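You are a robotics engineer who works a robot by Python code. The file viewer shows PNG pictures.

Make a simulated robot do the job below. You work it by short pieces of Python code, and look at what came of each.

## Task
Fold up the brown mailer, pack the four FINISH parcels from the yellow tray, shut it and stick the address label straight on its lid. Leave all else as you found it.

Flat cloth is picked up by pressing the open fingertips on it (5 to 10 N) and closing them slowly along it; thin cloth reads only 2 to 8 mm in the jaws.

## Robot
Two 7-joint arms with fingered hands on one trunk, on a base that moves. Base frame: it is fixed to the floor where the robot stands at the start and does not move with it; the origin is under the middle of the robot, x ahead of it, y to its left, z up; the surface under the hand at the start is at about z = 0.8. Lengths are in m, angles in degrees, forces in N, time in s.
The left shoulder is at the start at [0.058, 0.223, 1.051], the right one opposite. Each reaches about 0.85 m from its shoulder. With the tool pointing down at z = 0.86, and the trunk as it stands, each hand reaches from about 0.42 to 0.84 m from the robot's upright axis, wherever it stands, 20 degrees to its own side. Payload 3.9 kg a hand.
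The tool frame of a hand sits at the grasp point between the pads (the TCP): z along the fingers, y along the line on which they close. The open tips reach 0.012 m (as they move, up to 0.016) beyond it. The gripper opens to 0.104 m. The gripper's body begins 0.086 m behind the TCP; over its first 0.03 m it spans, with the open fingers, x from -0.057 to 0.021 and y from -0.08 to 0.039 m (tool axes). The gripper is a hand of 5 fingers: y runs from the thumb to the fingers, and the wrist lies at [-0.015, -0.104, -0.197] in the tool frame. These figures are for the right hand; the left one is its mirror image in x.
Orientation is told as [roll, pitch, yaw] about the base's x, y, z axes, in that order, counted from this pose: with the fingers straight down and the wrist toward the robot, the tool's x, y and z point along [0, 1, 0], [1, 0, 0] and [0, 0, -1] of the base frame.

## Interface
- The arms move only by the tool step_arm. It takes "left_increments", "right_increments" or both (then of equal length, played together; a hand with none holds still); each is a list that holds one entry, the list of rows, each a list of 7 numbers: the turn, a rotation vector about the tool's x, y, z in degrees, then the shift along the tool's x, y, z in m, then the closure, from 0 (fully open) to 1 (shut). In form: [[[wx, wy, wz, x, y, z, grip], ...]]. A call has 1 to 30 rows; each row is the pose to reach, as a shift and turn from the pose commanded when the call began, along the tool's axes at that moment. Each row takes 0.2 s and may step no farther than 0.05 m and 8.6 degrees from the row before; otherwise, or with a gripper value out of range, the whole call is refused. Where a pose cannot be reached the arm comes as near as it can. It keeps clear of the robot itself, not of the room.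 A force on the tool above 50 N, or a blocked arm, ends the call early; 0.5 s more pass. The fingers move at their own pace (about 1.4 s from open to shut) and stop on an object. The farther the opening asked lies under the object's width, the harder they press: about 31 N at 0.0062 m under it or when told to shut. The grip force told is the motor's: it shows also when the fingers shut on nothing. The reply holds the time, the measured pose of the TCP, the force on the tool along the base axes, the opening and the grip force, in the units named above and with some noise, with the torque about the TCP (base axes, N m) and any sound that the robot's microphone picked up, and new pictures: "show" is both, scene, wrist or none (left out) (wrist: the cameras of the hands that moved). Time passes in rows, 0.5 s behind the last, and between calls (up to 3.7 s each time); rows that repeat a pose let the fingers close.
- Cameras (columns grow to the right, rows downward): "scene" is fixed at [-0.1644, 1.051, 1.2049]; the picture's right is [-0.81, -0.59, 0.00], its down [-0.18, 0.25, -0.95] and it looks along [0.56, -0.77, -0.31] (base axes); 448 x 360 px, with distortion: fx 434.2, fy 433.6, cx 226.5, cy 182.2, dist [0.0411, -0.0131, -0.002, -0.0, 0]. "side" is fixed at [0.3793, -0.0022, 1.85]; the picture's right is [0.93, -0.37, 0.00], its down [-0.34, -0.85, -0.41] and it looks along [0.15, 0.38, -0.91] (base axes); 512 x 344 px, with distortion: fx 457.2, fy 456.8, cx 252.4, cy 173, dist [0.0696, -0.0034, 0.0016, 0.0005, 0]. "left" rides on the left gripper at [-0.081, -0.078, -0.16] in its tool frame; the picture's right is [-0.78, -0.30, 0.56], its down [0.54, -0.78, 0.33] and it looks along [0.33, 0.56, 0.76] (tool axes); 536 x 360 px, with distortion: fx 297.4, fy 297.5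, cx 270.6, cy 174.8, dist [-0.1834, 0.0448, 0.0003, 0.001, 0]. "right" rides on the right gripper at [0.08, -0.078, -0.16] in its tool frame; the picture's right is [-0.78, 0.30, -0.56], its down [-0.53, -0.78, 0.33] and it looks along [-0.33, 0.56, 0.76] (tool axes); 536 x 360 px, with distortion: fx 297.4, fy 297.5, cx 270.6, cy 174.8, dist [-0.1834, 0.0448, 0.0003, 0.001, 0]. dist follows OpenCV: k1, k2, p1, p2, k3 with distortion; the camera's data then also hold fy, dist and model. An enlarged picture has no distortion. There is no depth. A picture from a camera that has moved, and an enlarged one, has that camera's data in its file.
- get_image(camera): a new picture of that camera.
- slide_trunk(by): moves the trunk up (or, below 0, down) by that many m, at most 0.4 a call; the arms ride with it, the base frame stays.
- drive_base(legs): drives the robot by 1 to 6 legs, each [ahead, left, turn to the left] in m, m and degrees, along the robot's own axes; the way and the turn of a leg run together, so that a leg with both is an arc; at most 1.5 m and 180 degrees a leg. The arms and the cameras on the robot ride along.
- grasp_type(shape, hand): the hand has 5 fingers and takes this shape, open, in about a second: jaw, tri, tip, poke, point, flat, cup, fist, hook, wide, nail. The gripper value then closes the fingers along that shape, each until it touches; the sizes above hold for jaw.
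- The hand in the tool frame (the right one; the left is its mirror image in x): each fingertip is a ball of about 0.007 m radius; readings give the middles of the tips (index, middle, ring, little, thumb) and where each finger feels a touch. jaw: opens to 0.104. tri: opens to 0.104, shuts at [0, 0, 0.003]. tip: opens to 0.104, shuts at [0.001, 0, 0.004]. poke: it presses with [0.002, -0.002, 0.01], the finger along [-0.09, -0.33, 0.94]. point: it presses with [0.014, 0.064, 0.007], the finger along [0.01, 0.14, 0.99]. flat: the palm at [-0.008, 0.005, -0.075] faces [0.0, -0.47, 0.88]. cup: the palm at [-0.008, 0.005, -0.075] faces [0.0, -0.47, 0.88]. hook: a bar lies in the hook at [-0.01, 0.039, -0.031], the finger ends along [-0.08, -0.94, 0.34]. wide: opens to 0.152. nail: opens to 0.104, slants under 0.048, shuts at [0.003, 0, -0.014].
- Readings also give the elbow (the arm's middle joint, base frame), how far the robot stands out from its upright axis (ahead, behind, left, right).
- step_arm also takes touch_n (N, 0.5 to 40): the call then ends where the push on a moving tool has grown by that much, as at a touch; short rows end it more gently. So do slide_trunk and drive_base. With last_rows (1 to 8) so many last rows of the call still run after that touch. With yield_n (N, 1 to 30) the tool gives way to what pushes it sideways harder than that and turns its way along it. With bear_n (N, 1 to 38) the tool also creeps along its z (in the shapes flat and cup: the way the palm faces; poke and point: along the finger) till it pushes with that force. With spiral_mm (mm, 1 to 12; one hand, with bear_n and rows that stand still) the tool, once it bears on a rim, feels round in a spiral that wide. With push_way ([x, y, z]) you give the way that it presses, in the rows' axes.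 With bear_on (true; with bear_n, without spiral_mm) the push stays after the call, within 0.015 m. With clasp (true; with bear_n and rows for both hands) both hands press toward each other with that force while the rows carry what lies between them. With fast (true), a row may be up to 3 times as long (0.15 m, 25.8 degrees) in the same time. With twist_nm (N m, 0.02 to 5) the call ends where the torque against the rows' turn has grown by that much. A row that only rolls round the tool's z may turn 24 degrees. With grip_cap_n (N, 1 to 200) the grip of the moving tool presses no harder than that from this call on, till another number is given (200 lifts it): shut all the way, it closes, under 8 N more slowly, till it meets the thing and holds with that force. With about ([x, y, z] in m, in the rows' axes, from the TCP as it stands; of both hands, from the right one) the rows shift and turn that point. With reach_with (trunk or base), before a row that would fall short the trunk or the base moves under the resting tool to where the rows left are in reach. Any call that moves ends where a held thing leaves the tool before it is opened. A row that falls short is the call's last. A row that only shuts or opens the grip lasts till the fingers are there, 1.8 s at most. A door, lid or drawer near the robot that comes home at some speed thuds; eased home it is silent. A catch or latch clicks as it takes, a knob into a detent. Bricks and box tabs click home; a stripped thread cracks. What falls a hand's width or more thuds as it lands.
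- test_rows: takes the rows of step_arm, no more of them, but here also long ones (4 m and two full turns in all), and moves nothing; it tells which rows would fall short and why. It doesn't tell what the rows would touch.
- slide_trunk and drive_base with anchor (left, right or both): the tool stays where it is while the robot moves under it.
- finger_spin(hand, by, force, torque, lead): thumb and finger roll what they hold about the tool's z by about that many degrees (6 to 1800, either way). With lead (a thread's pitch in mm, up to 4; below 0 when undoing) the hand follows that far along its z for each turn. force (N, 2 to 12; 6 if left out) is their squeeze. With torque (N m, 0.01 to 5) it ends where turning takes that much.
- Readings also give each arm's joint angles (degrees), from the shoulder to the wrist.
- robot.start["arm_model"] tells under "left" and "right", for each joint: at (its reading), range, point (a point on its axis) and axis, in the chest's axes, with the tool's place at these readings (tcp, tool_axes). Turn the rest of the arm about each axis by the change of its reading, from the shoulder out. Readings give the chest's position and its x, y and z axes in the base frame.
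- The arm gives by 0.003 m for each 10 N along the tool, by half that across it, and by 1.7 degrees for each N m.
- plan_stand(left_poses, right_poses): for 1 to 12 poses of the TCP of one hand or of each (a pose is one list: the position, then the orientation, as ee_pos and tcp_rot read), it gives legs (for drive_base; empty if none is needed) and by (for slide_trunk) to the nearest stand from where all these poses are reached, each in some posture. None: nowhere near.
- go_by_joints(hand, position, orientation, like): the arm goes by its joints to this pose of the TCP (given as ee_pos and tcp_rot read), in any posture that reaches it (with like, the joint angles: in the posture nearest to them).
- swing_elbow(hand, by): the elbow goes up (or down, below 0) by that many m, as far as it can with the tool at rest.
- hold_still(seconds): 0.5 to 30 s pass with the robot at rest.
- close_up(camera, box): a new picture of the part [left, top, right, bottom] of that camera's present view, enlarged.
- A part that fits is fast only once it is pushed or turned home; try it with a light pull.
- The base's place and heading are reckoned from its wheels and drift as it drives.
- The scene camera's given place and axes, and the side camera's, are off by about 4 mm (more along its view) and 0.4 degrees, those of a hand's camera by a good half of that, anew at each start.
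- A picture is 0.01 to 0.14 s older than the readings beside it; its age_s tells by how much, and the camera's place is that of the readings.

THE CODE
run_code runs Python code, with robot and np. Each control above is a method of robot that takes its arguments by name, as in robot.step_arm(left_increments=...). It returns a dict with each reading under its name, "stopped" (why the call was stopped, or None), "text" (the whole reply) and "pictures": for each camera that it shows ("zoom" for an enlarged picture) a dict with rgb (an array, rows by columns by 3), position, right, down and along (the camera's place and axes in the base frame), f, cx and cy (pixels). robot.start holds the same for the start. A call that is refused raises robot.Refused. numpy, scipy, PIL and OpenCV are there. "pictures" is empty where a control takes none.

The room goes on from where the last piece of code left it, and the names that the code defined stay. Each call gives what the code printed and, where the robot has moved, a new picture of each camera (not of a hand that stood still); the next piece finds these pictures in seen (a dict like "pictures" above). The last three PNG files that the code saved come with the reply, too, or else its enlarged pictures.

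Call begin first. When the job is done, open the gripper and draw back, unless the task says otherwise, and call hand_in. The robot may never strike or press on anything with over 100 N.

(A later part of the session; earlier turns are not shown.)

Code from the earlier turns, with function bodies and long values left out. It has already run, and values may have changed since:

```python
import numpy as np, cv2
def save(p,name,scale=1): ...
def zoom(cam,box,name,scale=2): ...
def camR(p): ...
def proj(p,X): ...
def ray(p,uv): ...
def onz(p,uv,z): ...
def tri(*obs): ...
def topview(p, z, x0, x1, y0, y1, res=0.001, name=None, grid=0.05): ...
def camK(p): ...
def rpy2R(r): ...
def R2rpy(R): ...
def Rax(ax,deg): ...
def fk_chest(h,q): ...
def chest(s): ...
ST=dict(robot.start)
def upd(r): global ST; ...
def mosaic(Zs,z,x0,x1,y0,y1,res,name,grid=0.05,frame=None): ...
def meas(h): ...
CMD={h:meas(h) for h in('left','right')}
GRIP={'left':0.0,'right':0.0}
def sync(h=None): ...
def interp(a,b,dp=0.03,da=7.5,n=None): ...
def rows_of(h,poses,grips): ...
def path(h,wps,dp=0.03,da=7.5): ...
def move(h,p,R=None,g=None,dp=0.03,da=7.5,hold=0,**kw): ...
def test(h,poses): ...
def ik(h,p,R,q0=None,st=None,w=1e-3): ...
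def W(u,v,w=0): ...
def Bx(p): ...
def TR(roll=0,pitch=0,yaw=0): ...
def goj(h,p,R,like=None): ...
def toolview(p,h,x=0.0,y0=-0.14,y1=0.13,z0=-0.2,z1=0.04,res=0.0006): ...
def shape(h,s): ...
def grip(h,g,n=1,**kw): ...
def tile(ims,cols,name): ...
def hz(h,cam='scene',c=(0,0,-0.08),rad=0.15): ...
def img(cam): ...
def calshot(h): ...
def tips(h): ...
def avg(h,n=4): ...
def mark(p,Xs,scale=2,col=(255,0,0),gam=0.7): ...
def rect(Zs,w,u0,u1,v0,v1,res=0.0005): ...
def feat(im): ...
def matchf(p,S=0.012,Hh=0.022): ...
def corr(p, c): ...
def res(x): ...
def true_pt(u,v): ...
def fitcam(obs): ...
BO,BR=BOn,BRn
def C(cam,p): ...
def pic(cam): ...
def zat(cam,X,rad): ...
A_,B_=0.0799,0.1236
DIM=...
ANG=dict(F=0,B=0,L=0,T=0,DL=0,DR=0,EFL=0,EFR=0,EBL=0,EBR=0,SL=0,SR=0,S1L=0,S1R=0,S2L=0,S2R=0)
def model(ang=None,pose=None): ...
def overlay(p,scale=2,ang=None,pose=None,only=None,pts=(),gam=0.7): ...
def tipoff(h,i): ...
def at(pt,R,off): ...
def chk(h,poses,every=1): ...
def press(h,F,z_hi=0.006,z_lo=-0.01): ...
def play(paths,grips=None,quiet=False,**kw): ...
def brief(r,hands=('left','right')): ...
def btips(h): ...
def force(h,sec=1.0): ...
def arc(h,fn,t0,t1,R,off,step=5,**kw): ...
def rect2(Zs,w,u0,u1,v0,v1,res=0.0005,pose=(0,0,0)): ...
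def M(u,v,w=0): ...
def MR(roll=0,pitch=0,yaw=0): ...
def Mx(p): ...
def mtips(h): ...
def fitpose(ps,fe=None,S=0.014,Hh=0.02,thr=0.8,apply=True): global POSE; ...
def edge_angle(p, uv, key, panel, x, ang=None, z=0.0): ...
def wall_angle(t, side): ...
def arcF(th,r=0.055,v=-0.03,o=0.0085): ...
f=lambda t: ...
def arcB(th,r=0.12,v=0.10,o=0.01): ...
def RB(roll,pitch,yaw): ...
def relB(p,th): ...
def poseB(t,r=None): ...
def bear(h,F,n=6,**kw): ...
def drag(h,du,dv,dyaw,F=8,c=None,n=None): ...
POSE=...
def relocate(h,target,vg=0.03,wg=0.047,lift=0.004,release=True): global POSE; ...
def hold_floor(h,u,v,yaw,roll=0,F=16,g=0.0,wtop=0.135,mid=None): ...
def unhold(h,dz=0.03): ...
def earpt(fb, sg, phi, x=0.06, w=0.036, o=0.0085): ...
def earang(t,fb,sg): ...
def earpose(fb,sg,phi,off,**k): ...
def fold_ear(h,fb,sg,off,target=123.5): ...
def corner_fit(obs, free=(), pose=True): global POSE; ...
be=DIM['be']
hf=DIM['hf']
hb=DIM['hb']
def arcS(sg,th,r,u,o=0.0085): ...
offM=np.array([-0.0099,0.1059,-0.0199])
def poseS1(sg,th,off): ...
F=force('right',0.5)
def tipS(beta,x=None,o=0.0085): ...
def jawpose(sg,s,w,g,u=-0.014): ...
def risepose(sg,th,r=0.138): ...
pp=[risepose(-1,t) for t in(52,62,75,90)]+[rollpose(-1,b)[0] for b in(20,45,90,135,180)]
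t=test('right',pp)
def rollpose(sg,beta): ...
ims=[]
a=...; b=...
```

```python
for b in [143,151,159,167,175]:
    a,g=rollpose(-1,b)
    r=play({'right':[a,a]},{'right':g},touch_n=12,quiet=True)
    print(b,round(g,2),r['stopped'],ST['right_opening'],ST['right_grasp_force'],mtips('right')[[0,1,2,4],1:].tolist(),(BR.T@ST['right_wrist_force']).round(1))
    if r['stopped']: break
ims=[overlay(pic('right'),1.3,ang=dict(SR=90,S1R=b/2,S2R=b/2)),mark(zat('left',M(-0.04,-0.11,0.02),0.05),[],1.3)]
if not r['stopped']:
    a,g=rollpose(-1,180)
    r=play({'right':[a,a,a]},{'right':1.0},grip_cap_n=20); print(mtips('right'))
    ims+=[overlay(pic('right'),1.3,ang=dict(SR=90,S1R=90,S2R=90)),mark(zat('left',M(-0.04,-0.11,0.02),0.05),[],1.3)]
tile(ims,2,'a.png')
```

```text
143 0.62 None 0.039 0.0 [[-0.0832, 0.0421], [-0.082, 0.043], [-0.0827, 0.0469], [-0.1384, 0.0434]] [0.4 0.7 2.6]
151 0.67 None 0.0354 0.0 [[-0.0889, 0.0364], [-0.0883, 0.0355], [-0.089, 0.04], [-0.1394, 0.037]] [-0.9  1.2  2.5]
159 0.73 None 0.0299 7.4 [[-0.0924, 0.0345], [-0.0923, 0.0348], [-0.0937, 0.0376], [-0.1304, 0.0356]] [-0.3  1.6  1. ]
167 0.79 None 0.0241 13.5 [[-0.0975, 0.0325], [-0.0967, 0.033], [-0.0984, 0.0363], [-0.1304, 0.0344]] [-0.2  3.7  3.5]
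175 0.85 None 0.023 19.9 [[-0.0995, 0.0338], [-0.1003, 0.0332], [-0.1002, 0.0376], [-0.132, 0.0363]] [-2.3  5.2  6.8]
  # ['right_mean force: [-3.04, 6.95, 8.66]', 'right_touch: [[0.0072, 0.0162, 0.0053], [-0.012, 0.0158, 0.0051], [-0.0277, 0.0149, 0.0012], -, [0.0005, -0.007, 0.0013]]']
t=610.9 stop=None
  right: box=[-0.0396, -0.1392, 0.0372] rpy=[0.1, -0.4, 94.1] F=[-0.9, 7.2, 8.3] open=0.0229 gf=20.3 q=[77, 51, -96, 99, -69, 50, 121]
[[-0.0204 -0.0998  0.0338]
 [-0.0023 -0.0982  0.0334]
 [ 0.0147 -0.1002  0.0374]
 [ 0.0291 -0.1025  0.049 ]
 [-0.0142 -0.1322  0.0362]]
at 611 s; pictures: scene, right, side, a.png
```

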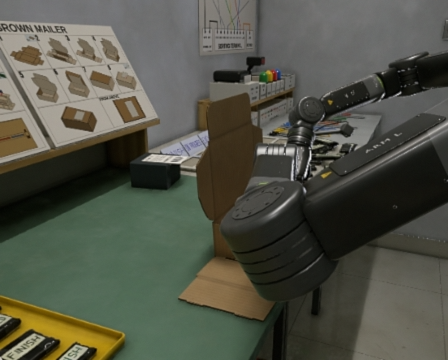

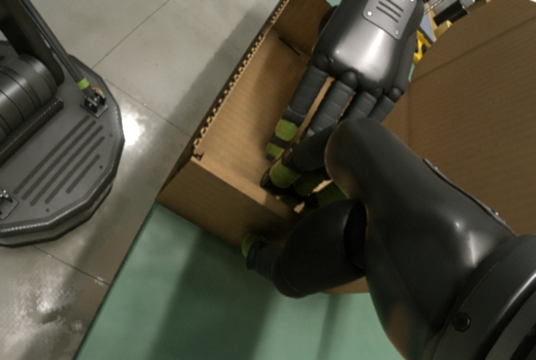

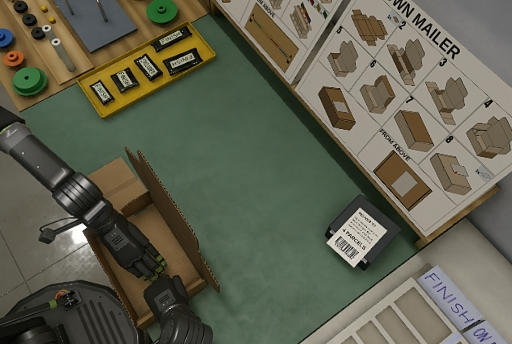

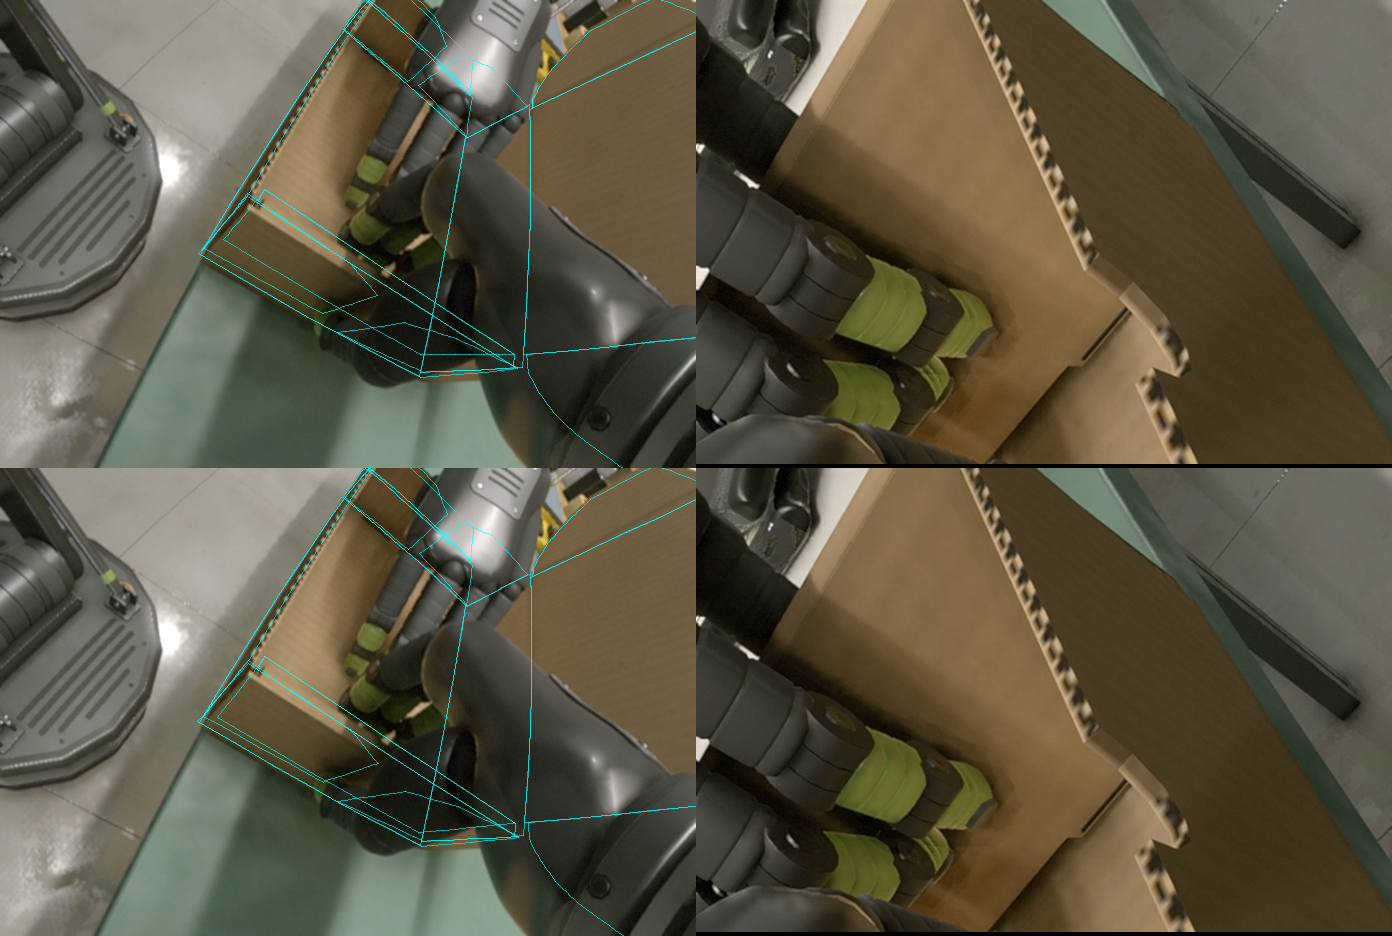

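```python
p,R=CMD['right']; print(Mx(p),Mx(meas('right')[0]))
p2=p+M(0,0.002,0.004)-M(0,0,0)
r=play({'right':[(p2,R)]*3},{'right':1.0},grip_cap_n=32); print(mtips('right'),force('right'),force('left'))
ims=[mark(zat('left',M(-0.04,-0.11,0.02),0.05),[],1.3),overlay(pic('right'),1.3,ang=dict(SR=90,S1R=90,S2R=90))]
tile(ims,2,'a.png')
```

```text
[-0.014  -0.1213  0.034 ] [-0.01344164 -0.11990198  0.0372    ]
  # ['right_mean force: [-1.13, 3.22, 2.58]', 'right_touch: [[0.0064, 0.0127, 0.0037], [-0.0102, 0.0124, 0.0032], [-0.0268, 0.0127, 0.0003], -, [0.0012, -0.0049, 0.0007]]']
t=614.2 stop=None
  right: box=[-0.0393, -0.1405, 0.036] rpy=[0.2, 0.0, 93.9] F=[0.3, 2.4, 1.6] open=0.0199 gf=31.2 q=[78, 51, -96, 99, -70, 50, 121]
[[-0.0207 -0.1044  0.0331]
 [-0.0028 -0.103   0.0332]
 [ 0.0136 -0.1046  0.0374]
 [ 0.0286 -0.105   0.0476]
 [-0.0139 -0.1327  0.0351]] [-0.92443286 -0.89995771  1.87      ] [-0.32500841 -0.80253943 18.91      ]
at 617 s; pictures: scene, right, side, a.png
```

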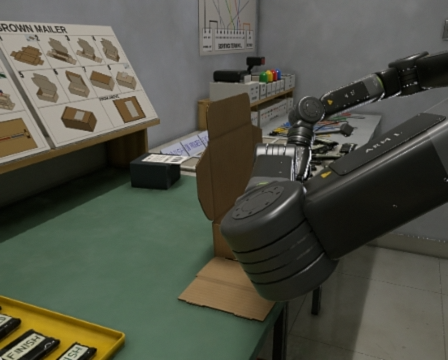

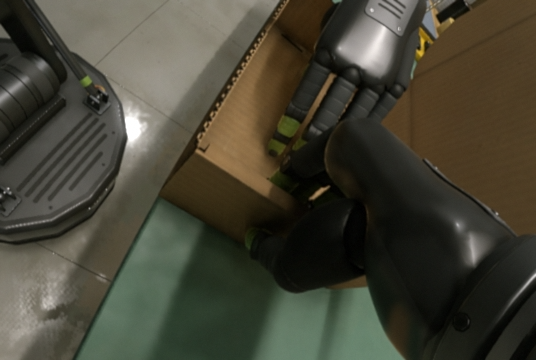

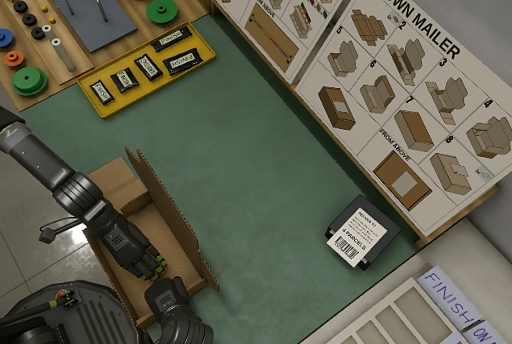

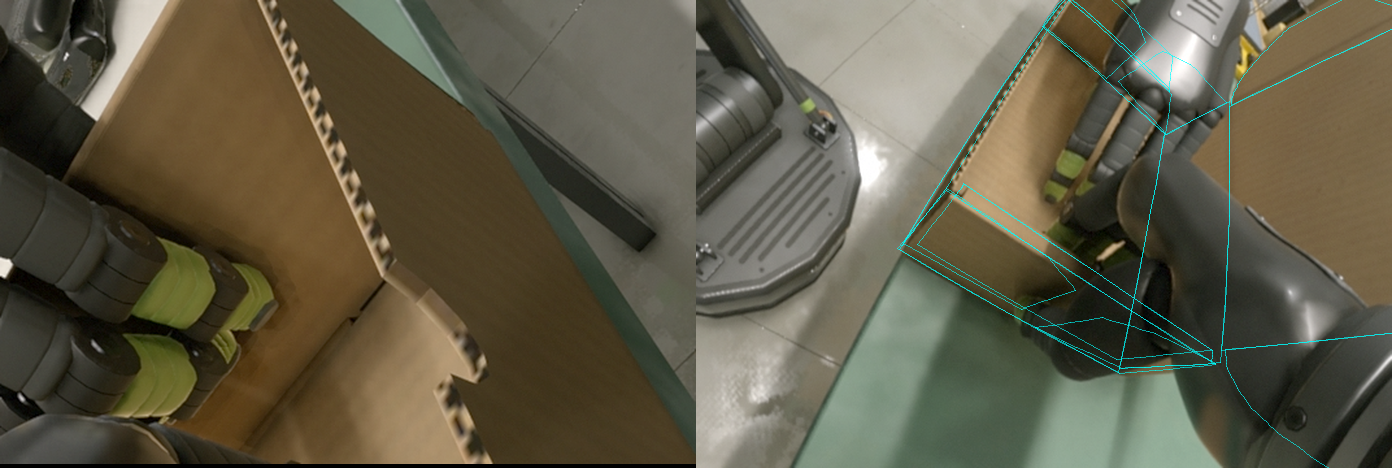

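```python
r=play({'right':[CMD['right']]*2},{'right':0.72}); print(mtips('right'))
ims=[mark(zat('left',M(-0.04,-0.11,0.02),0.05),[],1.3)]
r=move('right',M(-0.014,-0.118,0.019),MR(0,0,90),dp=0.004,touch_n=6); print(mtips('right'))
r=play({'right':[CMD['right']]*4},{'right':1.0},grip_cap_n=200); print(mtips('right'),force('right'),force('left'))
ims+=[mark(zat('left',M(-0.04,-0.11,0.02),0.05),[],1.3),overlay(pic('right'),1.3,ang=dict(SR=90,S1R=90,S2R=90))]
tile(ims,2,'a.png')
```

```text
# ['right_mean force: [0.25, -0.35, 0.97]', 'heard: click, click']
t=620.4 stop=None
  right: box=[-0.0378, -0.1432, 0.036] rpy=[0.3, 0.2, 93.7] F=[-0.1, -0.3, -0.5] open=0.0296 gf=0.1 q=[78, 51, -96, 99, -70, 51, 121]
[[-0.018  -0.1033  0.0309]
 [-0.0016 -0.1029  0.0321]
 [ 0.0149 -0.1027  0.036 ]
 [ 0.0301 -0.1002  0.0474]
 [-0.0123 -0.1458  0.0324]]
t=622.5 stop=None
  right: box=[-0.04, -0.1401, 0.0163] rpy=[0.3, 0.2, 93.7] F=[0.9, 0.6, 0.2] open=0.0296 gf=0.1 q=[76, 50, -97, 98, -71, 49, 120]
[[-0.02   -0.1001  0.0112]
 [-0.0036 -0.0997  0.0124]
 [ 0.013  -0.0995  0.0163]
 [ 0.0281 -0.097   0.0277]
 [-0.0143 -0.1426  0.0127]]
  # ['right_mean force: [0.14, 0.97, 0.2]', 'right_touch: [[0.0103, 0.005, 0.0043], [-0.0094, 0.0051, 0.0025], [-0.0266, 0.005, 0.0], [-0.041, 0.0046, -0.0113], [0.0007, -0.0043, 0.0015]]']
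t=625.0 stop=None
  right: box=[-0.0391, -0.1393, 0.0171] rpy=[0.0, 0.1, 94.1] F=[1.6, 0.4, -0.1] open=0.0054 gf=30.9 q=[76, 50, -97, 97, -71, 49, 120]
[[-0.0223 -0.1108  0.0135]
 [-0.0031 -0.1096  0.0144]
 [ 0.0139 -0.1099  0.0167]
 [ 0.0289 -0.1102  0.0284]
 [-0.0135 -0.1296  0.0151]] [1.75131784 1.1067456  0.        ] [-0.15702724 -1.33110572 18.7       ]
at 628 s; pictures: scene, right, side, a.png
```

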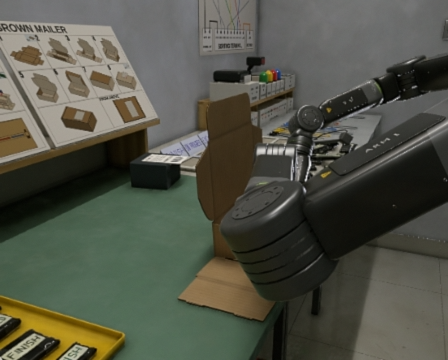

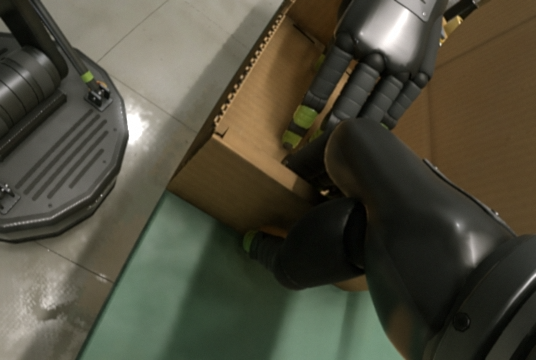

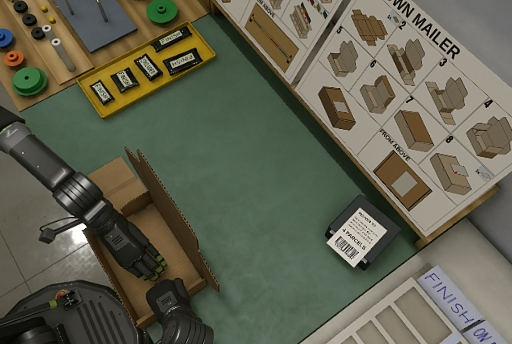

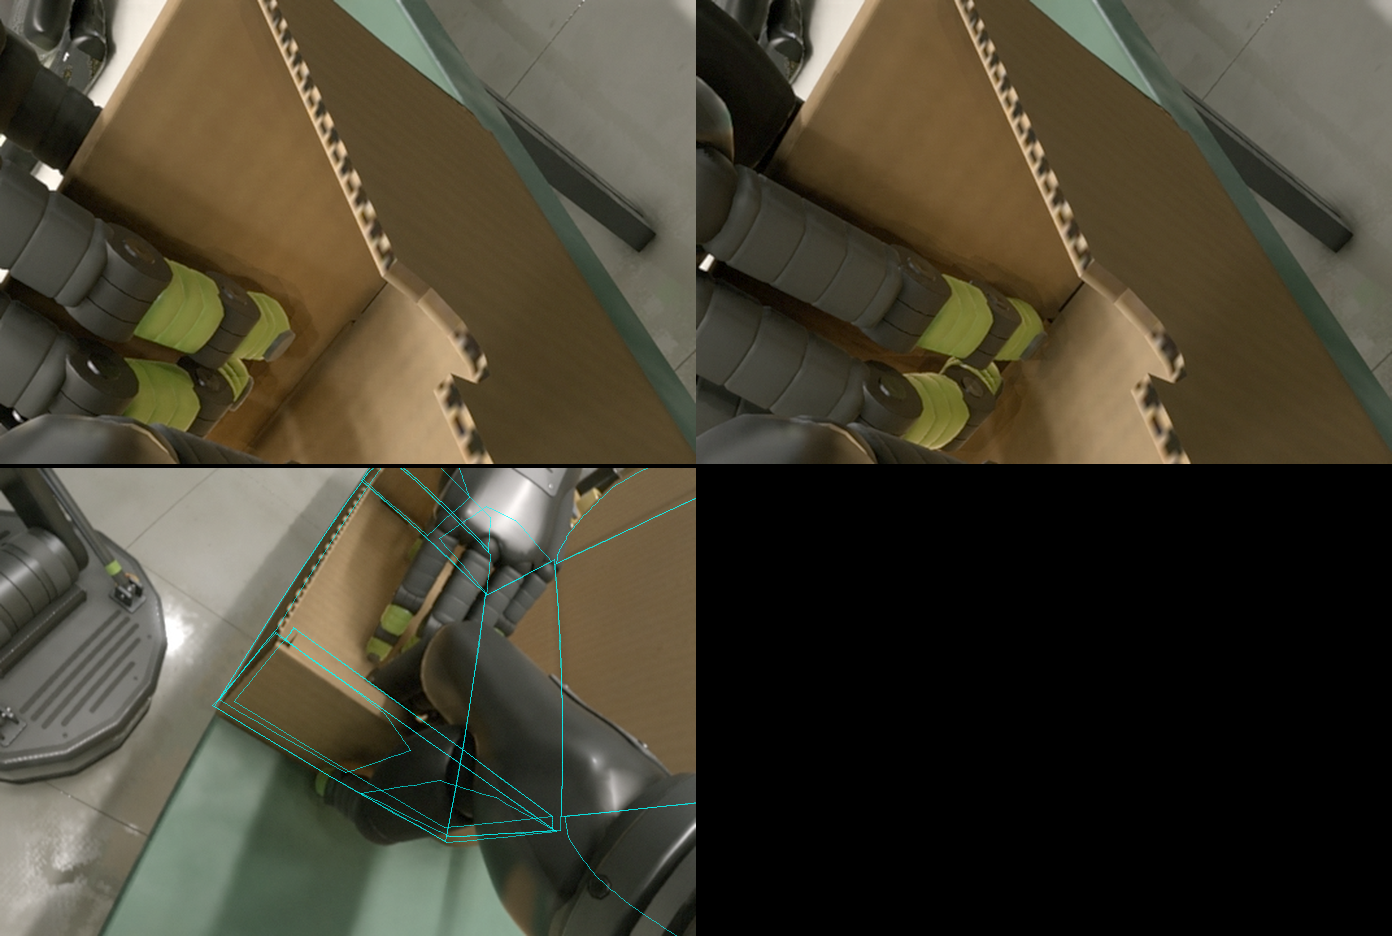

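```python
ANG.update(SR=90,S1R=90,S2R=90,EBR=90,EFR=90,B=89)
unhold('left',0.03); move('left',CMD['left'][0]+[0,0,0.11],quiet=True); move('left',M(-0.03,0.28,0.16),MR(0,0,-60),quiet=True)
sync('right'); p,R=CMD['right']; d=BR@np.array([-0.026,0.0,0])
play({'right':path('right',[(p+[0,0,0.003],R),(p+d+[0,0,0.003],R),(p+d,R)],dp=0.004)})
grip('right',0.55,2,quiet=True); sync('right')
move('right',CMD['right'][0]+[0,0,0.13],dp=0.02); move('right',M(-0.04,-0.22,0.17),MR(0,0,60),quiet=True)
POSE[0]-=0.026
FSL=[(0.042,0.117),(-0.042,0.117),(0.073,0.2745),(-0.073,0.2745),(0.08,0.197),(-0.08,0.197)]
zs=zat('side',M(0,0.04,0.03),0.2); pl=pic('left'); fitpose([zs,pl],fe=FSL,S=0.022,thr=0.7)
overlay(zs,2).save('a.png'); overlay(pl,2).save('b.png')
```

```text
!off left 0.0105 1.1
  # ['right_touch: [[0.0051, 0.0056, 0.005], [-0.0093, 0.0042, 0.0013], [-0.0259, 0.0014, -0.0009], -, [-0.0012, -0.0038, 0.0023]]']
t=638.1 stop=None
  right: box=[-0.0659, -0.1372, 0.0162] rpy=[0.2, 0.4, 93.9] F=[-0.1, -0.1, -0.6] open=0.0054 gf=30.9 q=[75, 53, -98, 104, -74, 47, 124]
t=641.8 stop=None
  right: box=[-0.0673, -0.1403, 0.1476] rpy=[0.1, 0.4, 93.9] F=[-1.2, 0.3, -0.1] open=0.0458 gf=0.1 q=[89, 57, -92, 111, -67, 59, 132]
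fitpose: too few 1
at 644 s; pictures: scene, right, left, side, a.png, b.png
```

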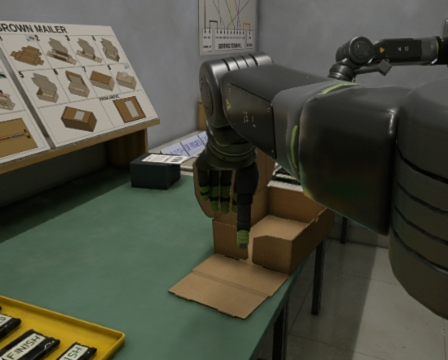

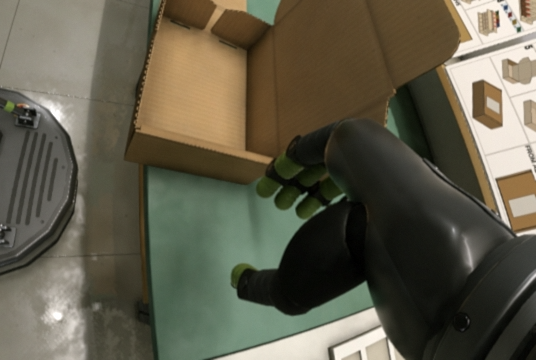

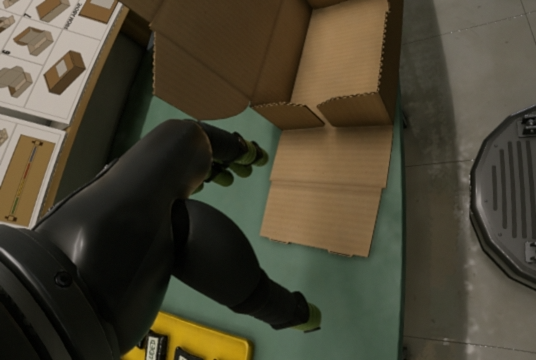

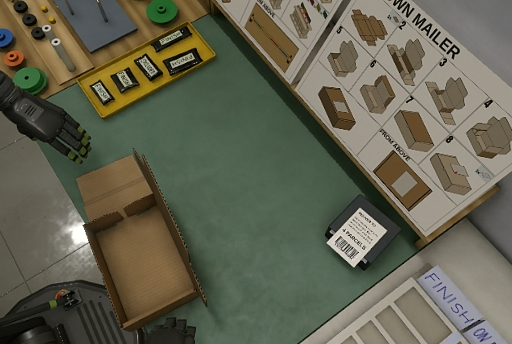

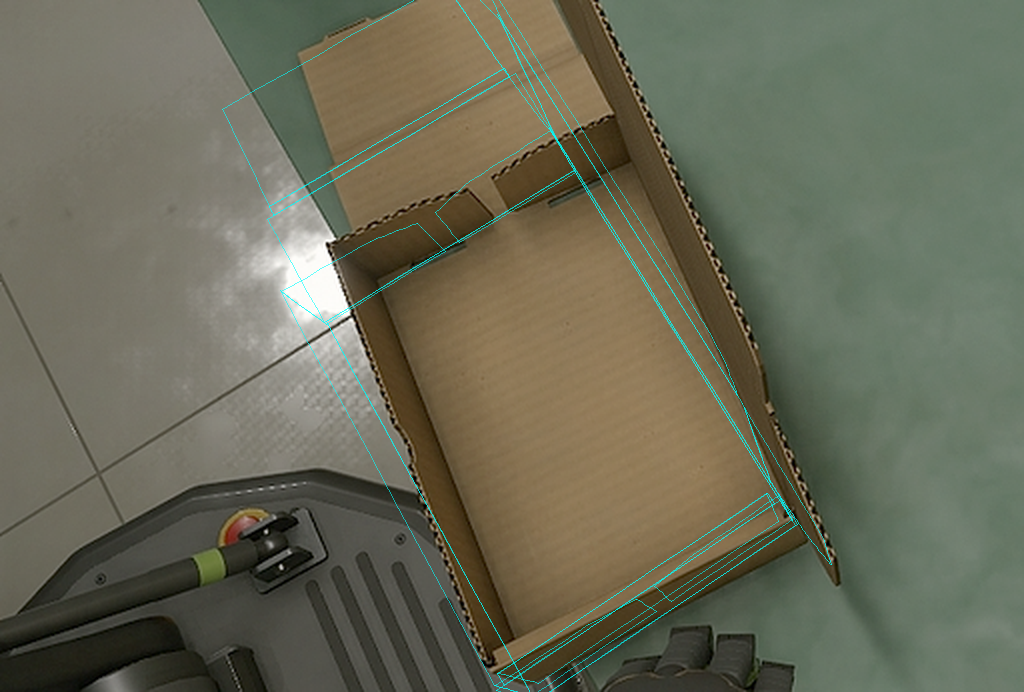

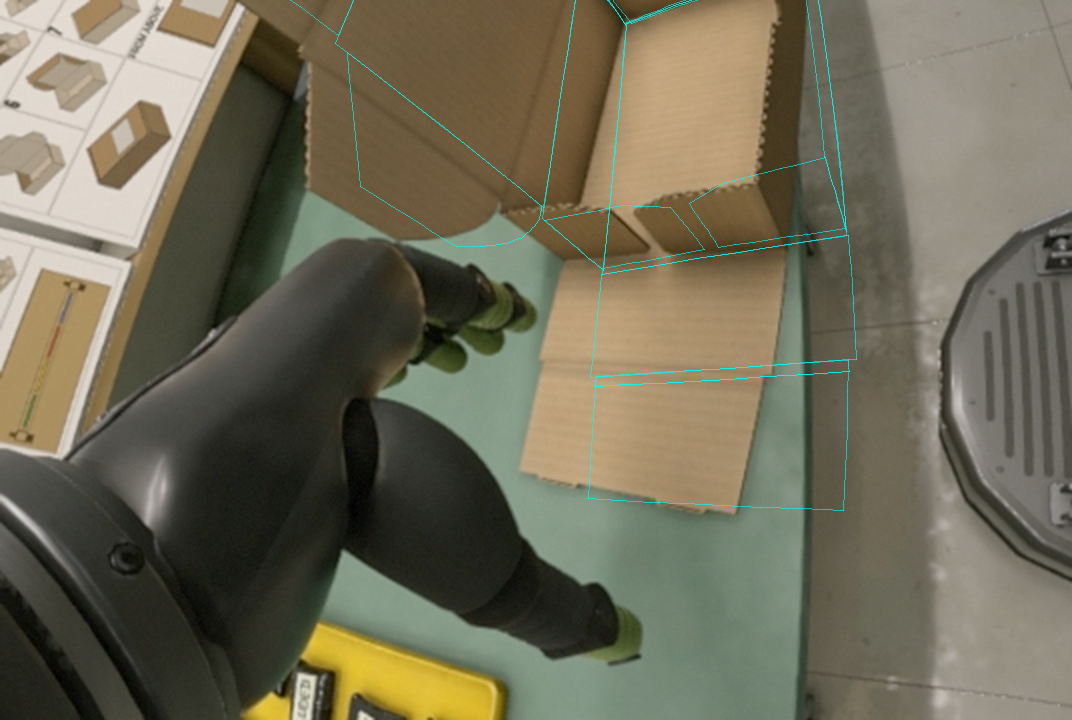

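```python
POSE=np.array([-0.04,-0.01,-4.0])
fitpose([zs,pl],fe=FSL,S=0.02,thr=0.65)
hs=DIM['hs']; hi=DIM['hi']
corner_fit([(zs,'F',(hf,-be,0),(329/2,243/2)),(zs,'B',(hb,be,0),(614/2,115/2)),(zs,'S2L',(hi,0.0735,0.0015),(299/2,54/2)),(pl,'S2L',(hi,0.0735,0.0015),(737/2,512/2)),(pl,'S2L',(hi,-0.0735,0.0015),(521/2,470/2))],free=('F','B'))
overlay(zs,2).save('a.png')
def relocate_side(h,sg,target,wg=0.045,lift=0.004,u=0.0):
    global POSE
    move(h,M(u,sg*0.1205,0.125),MR(0,0,-sg*90),g=0.55,quiet=True); sync(h)
    move(h,M(u,sg*0.1205,wg),MR(0,0,-sg*90),dp=0.015,quiet=True)
    grip(h,1.0,3,grip_cap_n=20,quiet=True); print(ST[h+'_opening'],ST.get(h+'_touch'))
    p0=POSE.copy(); n=int(max(abs(target[2]-p0[2])/1.0,np.hypot(*(target[:2]-p0[:2]))/0.004,3)); pp=[]
    for k in range(n+1):
        POSE=p0+(target-p0)*k/n; pp.append((M(u,sg*0.1205,wg+lift),MR(0,0,-sg*90)))
    pp+=[pp[-1]]*3+[(M(u,sg*0.1205,wg),MR(0,0,-sg*90))]
    play({h:pp},quiet=True)
    grip(h,0.55,2,quiet=True); sync(h); move(h,M(u,sg*0.1205,0.135),MR(0,0,-sg*90),dp=0.02,quiet=True)
shape('right','tri')
relocate_side('right',-1,np.array([-0.056,-0.018,6.0]))
zs=zat('side',M(0,0.04,0.03),0.2); pl=pic('left'); fitpose([zs,pl],fe=FSL,S=0.022,thr=0.65)
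overlay(zs,2).save('b.png'); overlay(pl,2).save('c.png')
```

```text
pose [-0.0454 -0.0181 -4.2506] n 6 err mm [0.4, 0.7, 1.5, 10.2, 2.9, 3.3]
[-0.0438 -0.0198 -3.6232] {'F': np.float64(88.8), 'B': np.float64(88.1)} [ 0.6  1.3  0.2  0.4  0.4  0.2  0.   1.6 -0.1  0.4]
0.0046 [[0.0076, 0.0037, 0.0036], [-0.0075, 0.0034, 0.0034], None, None, [-0.0002, -0.0058, 0.0015]]
pose [-0.0503 -0.0185  3.6064] n 8 err mm [0.7, 0.9, 0.3, 1.6, 17.5, 0.9, 3.9, 3.4]
at 660 s; pictures: scene, right, side, a.png, b.png, c.png
```

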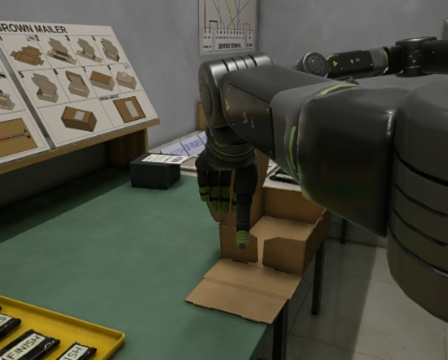

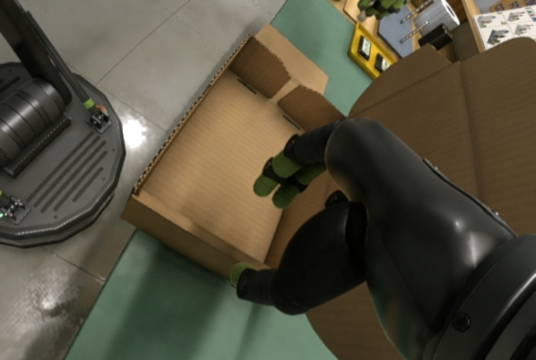

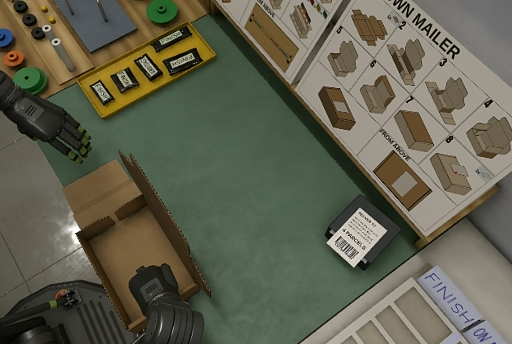

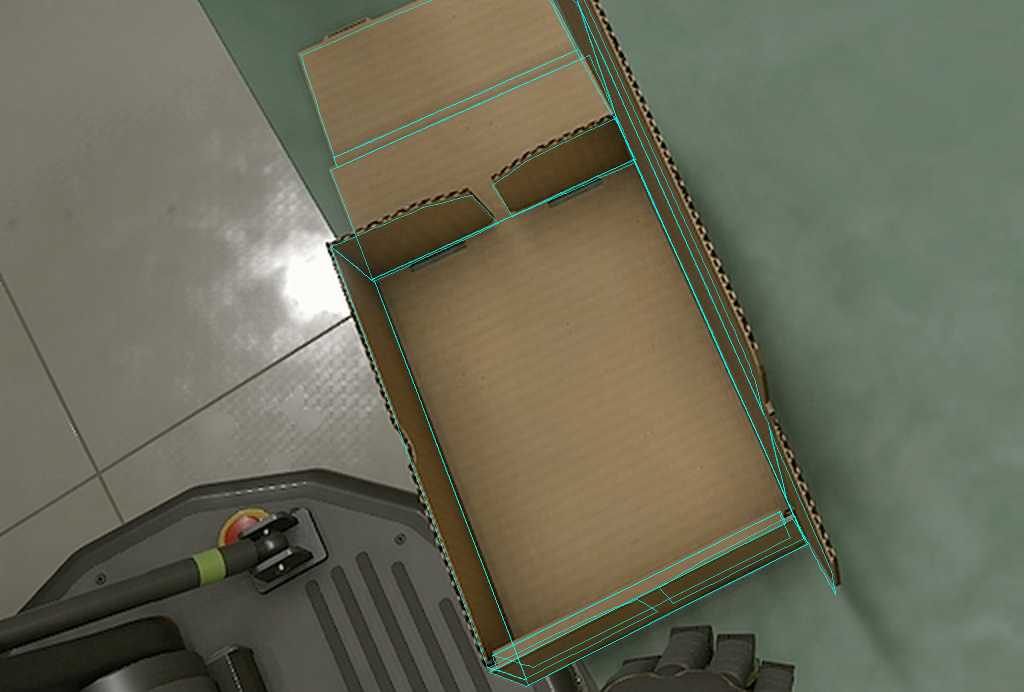

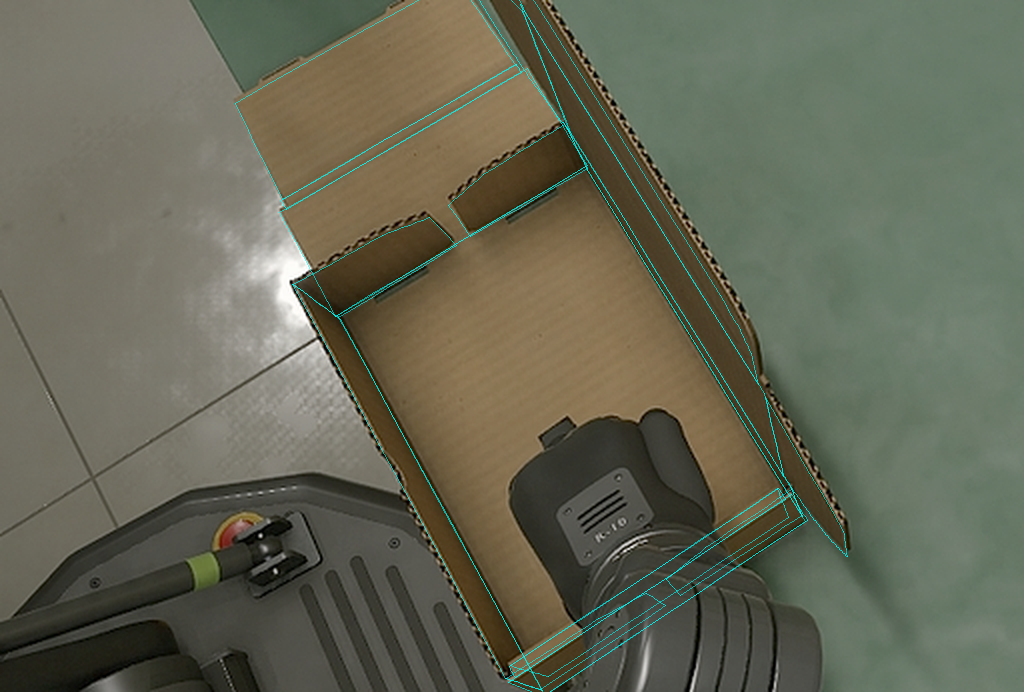

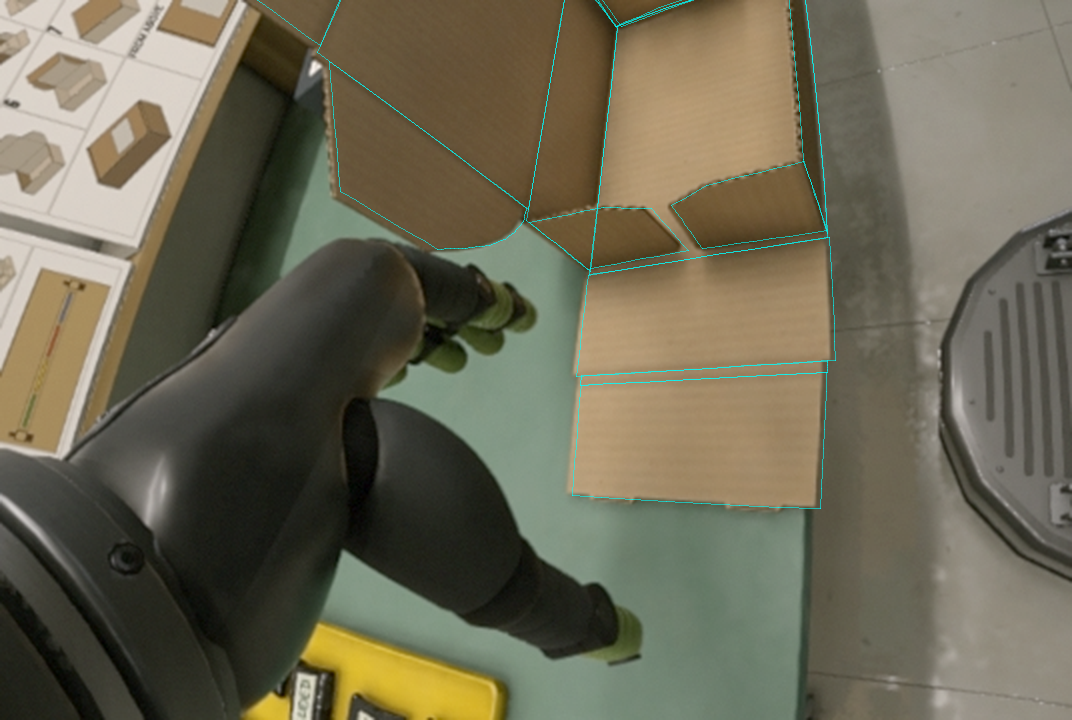

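```python
move('right',M(-0.008,-0.03,0.14),MR(0,0,88),quiet=True)
shape('right','jaw')
hold_floor('right',-0.008,-0.022,88,roll=12,F=20,wtop=0.125)
move('left',M(-0.10,0.30,0.16),MR(0,0,-50),quiet=True)
shape('left','flat'); upd(robot.hold_still(seconds=2)); sync('left'); print(ST['left_fingertips'])
fitpose([zat('side',M(0,0.04,0.03),0.2),pic('left')],fe=FSL,S=0.01,thr=0.65)
offML=tipoff('left',1)
Rl=MR(0,-19,-30)
wp=[at(M(-0.12,0.20,0.08),MR(0,-12,-42),offML),at(M(-0.105,0.19,0.02),MR(0,-16,-36),offML),at(M(-0.102,0.185,-0.022),Rl,offML)]
pp=path('left',wp); chk('left',wp); t=test('left',pp); print(t)
if 'short' not in t:
    play({'left':pp}); sync('left'); print(mtips('left'))
    r=play({'left':path('left',[at(M(-0.072,0.185,-0.022),Rl,offML)],dp=0.002)},touch_n=2); print(mtips('left'),force('left'),ST.get('left_touch'))
    overlay(pic('left'),2,pts=list(tips('left'))).save('a.png')
```

```text
# ['right_mean force: [-1.01, -2.99, 16.55]', 'right_touch: [[0.0075, 0.0579, 0.0083], [-0.0069, 0.0617, 0.0115], -, -, [0.0028, -0.0662, 0.0069]]']
t=671.5 stop=None
  right: box=[-0.0593, -0.0374, 0.0106] rpy=[-12.3, -1.2, 91.9] F=[-1.8, -2.6, 19.0] open=0.0967 gf=0.1 q=[77, 41, -105, 109, -106, 31, 155]
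[[-0.014   0.0389  0.0074]
 [ 0.0029  0.0392  0.0103]
 [ 0.0187  0.0406  0.0171]
 [ 0.0292  0.0352  0.0393]
 [-0.0114 -0.0794  0.0085]]
[[-0.0121, 0.096, -0.0242], [0.0107, 0.1066, -0.0187], [0.0333, 0.0972, -0.0244], [0.0538, 0.0736, -0.0321], [-0.0401, 0.0562, -0.0467]]
pose [-0.0501 -0.0179  3.4965] n 7 err mm [0.1, 0.7, 0.2, 1.8, 0.5, 5.0, 4.5]
    [-0.267  0.229  0.04 ] [  84.  103. -145.  142.  -41.  -12.   86.] 0.018 5.2 elb [-0.5   0.55  0.37] wr [-0.36  0.36  0.19]
    [-0.254  0.209 -0.027] [  61.   76. -140.  138.  -56.  -49.  106.] 0.0 0.0 elb [-0.36  0.54  0.32] wr [-0.38  0.3   0.13]
    [-0.253  0.193 -0.074] [  49.   63. -135.  129.  -59.  -64.  114.] 0.0 0.0 elb [-0.33  0.51  0.26] wr [-0.39  0.28  0.08]
left hand would fall short: row 1, 2, 3, 4, 5, 6, 7, 8, 9, 10, 11 (row 1: joint 4 at its end (1 is at the shoulder); short by 0.014 m and 1.0 degrees; another posture of the arm reaches the last pose; with reach_with the robot looks for a place from which the rows are in reach)
left fingertips at the last pose, as now bent (base frame): [[0.081, 0.459, 0.778], [0.098, 0.477, 0.777], [0.096, 0.501, 0.779], [0.078, 0.529, 0.78], [0.03, 0.446, 0.787]]
at 677 s; pictures: scene, right, left, side, 568_zoom.png
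```

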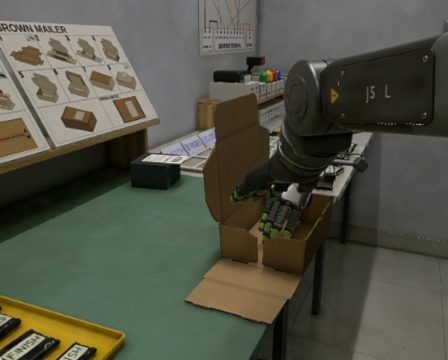

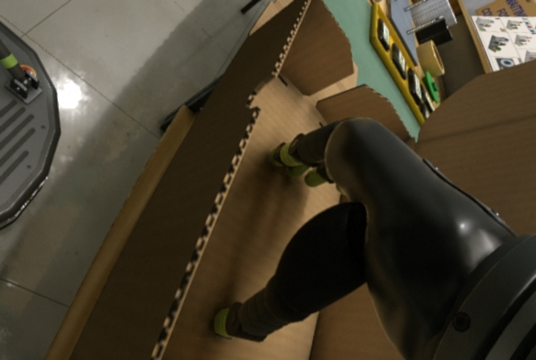

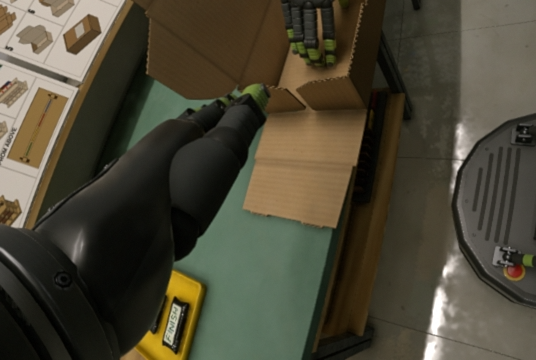

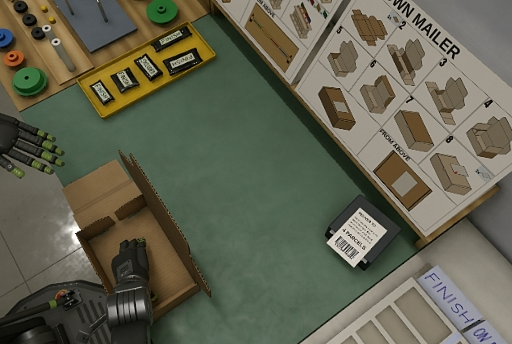

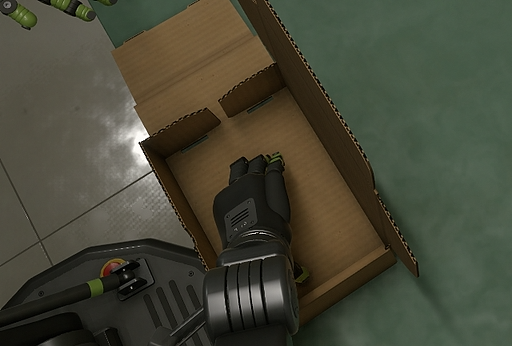

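```python
unhold('right',0.03); move('right',CMD['right'][0]+[0,0,0.11],quiet=True)
r=upd(robot.drive_base(legs=[[-0.07,0,0]])); sync(); print(r['robot x, y, heading'])
move('left',M(-0.10,0.30,0.16),MR(0,0,-50),quiet=True)
hold_floor('right',-0.008,-0.022,88,roll=12,F=20,wtop=0.135)
fitpose([pic('left')],fe=FSL,S=0.01,thr=0.65,apply=False)
fitpose([zat('side',M(0,0.04,0.03),0.2)],fe=FSL,S=0.01,thr=0.65)
Rl=MR(0,-19,-30)
wp=[at(M(-0.12,0.20,0.08),MR(0,-12,-42),offML),at(M(-0.105,0.19,0.02),MR(0,-16,-36),offML),at(M(-0.102,0.185,-0.022),Rl,offML)]
pp=path('left',wp); chk('left',wp); t=test('left',pp); print(t)
if 'short' not in t:
    play({'left':pp}); sync('left'); print(mtips('left'))
    r=play({'left':path('left',[at(M(-0.072,0.185,-0.022),Rl,offML)],dp=0.002)},touch_n=2); print(mtips('left'),force('left'),ST.get('left_touch'))
    overlay(pic('left'),2,pts=list(tips('left'))).save('a.png')
```

```text
!off right 0.0113 0.9
[-0.2382, 0.2752, 8.2]
  # ['right_mean force: [-2.26, -2.79, 16.06]', 'right_touch: [[0.0092, 0.062, 0.0078], -, -, -, [0.0007, -0.0626, 0.0056]]']
t=692.4 stop=None
  right: box=[-0.0554, -0.0379, 0.0114] rpy=[-12.5, -1.7, 91.5] F=[-3.7, -1.6, 19.4] open=0.1014 gf=0.1 q=[76, 36, -99, 93, -87, 34, 134]
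[[-0.009   0.0363  0.0089]
 [ 0.0057  0.0425  0.0113]
 [ 0.0227  0.0392  0.0186]
 [ 0.0331  0.0335  0.0407]
 [-0.0075 -0.0813  0.0084]]
pose [-0.052  -0.019   1.7555] n 3 err mm [0.3, 0.3, 4.1]
pose [-0.0499 -0.0174  3.6609] n 4 err mm [0.2, 0.4, 0.7, 0.7]
    [-0.268  0.228  0.04 ] [ 42.  90. -92. 142.  -7. -23.  68.] 0.003 0.7 elb [-0.49  0.56  0.37] wr [-0.37  0.33  0.21]
    [-0.255  0.209 -0.027] [ 29.  77. -90. 133. -34. -34.  89.] 0.0 0.0 elb [-0.46  0.54  0.3 ] wr [-0.38  0.3   0.13]
    [-0.253  0.193 -0.074] [ 22.  67. -89. 125. -47. -43.  99.] 0.0 0.0 elb [-0.46  0.52  0.24] wr [-0.39  0.28  0.08]
every row is in reach
left fingertips at the last pose, as now bent (base frame): [[0.082, 0.457, 0.779], [0.099, 0.476, 0.777], [0.096, 0.5, 0.779], [0.078, 0.528, 0.779], [0.031, 0.444, 0.788]]
t=695.1 stop=None
  left: box=[-0.2524, 0.1922, -0.0739] rpy=[0.2, -19.3, -26.2] F=[0.3, -0.0, -0.3] open=0.0 gf=0.0 q=[18, 67, -84, 125, -46, -42, 96]
[[-0.1231  0.1703 -0.0194]
 [-0.1015  0.1843 -0.021 ]
 [-0.0997  0.2092 -0.0186]
 [-0.1109  0.241  -0.0183]
 [-0.1761  0.1684 -0.0114]]
  # ['left_touch: [-, -, [0.037, 0.105, -0.0215], -, -]']
t=698.9 stop=stopped in row 15 (left hand): the force on the tool changed by as muc
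  left: box=[-0.2273, 0.1947, -0.0758] rpy=[0.1, -18.8, -26.3] F=[-1.3, 0.6, -0.1] open=0.0 gf=0.1 q=[20, 66, -83, 123, -41, -39, 94]
[[-0.0976  0.171  -0.022 ]
 [-0.076   0.1848 -0.0237]
 [-0.0744  0.2084 -0.0225]
 [-0.0853  0.2404 -0.0197]
 [-0.1505  0.1691 -0.0135]] [-1.15600921 -0.39273745 -0.24      ] [None, None, [0.0372, 0.105, -0.0235], None, None]
at 700 s; pictures: scene, left, side, a.png
```

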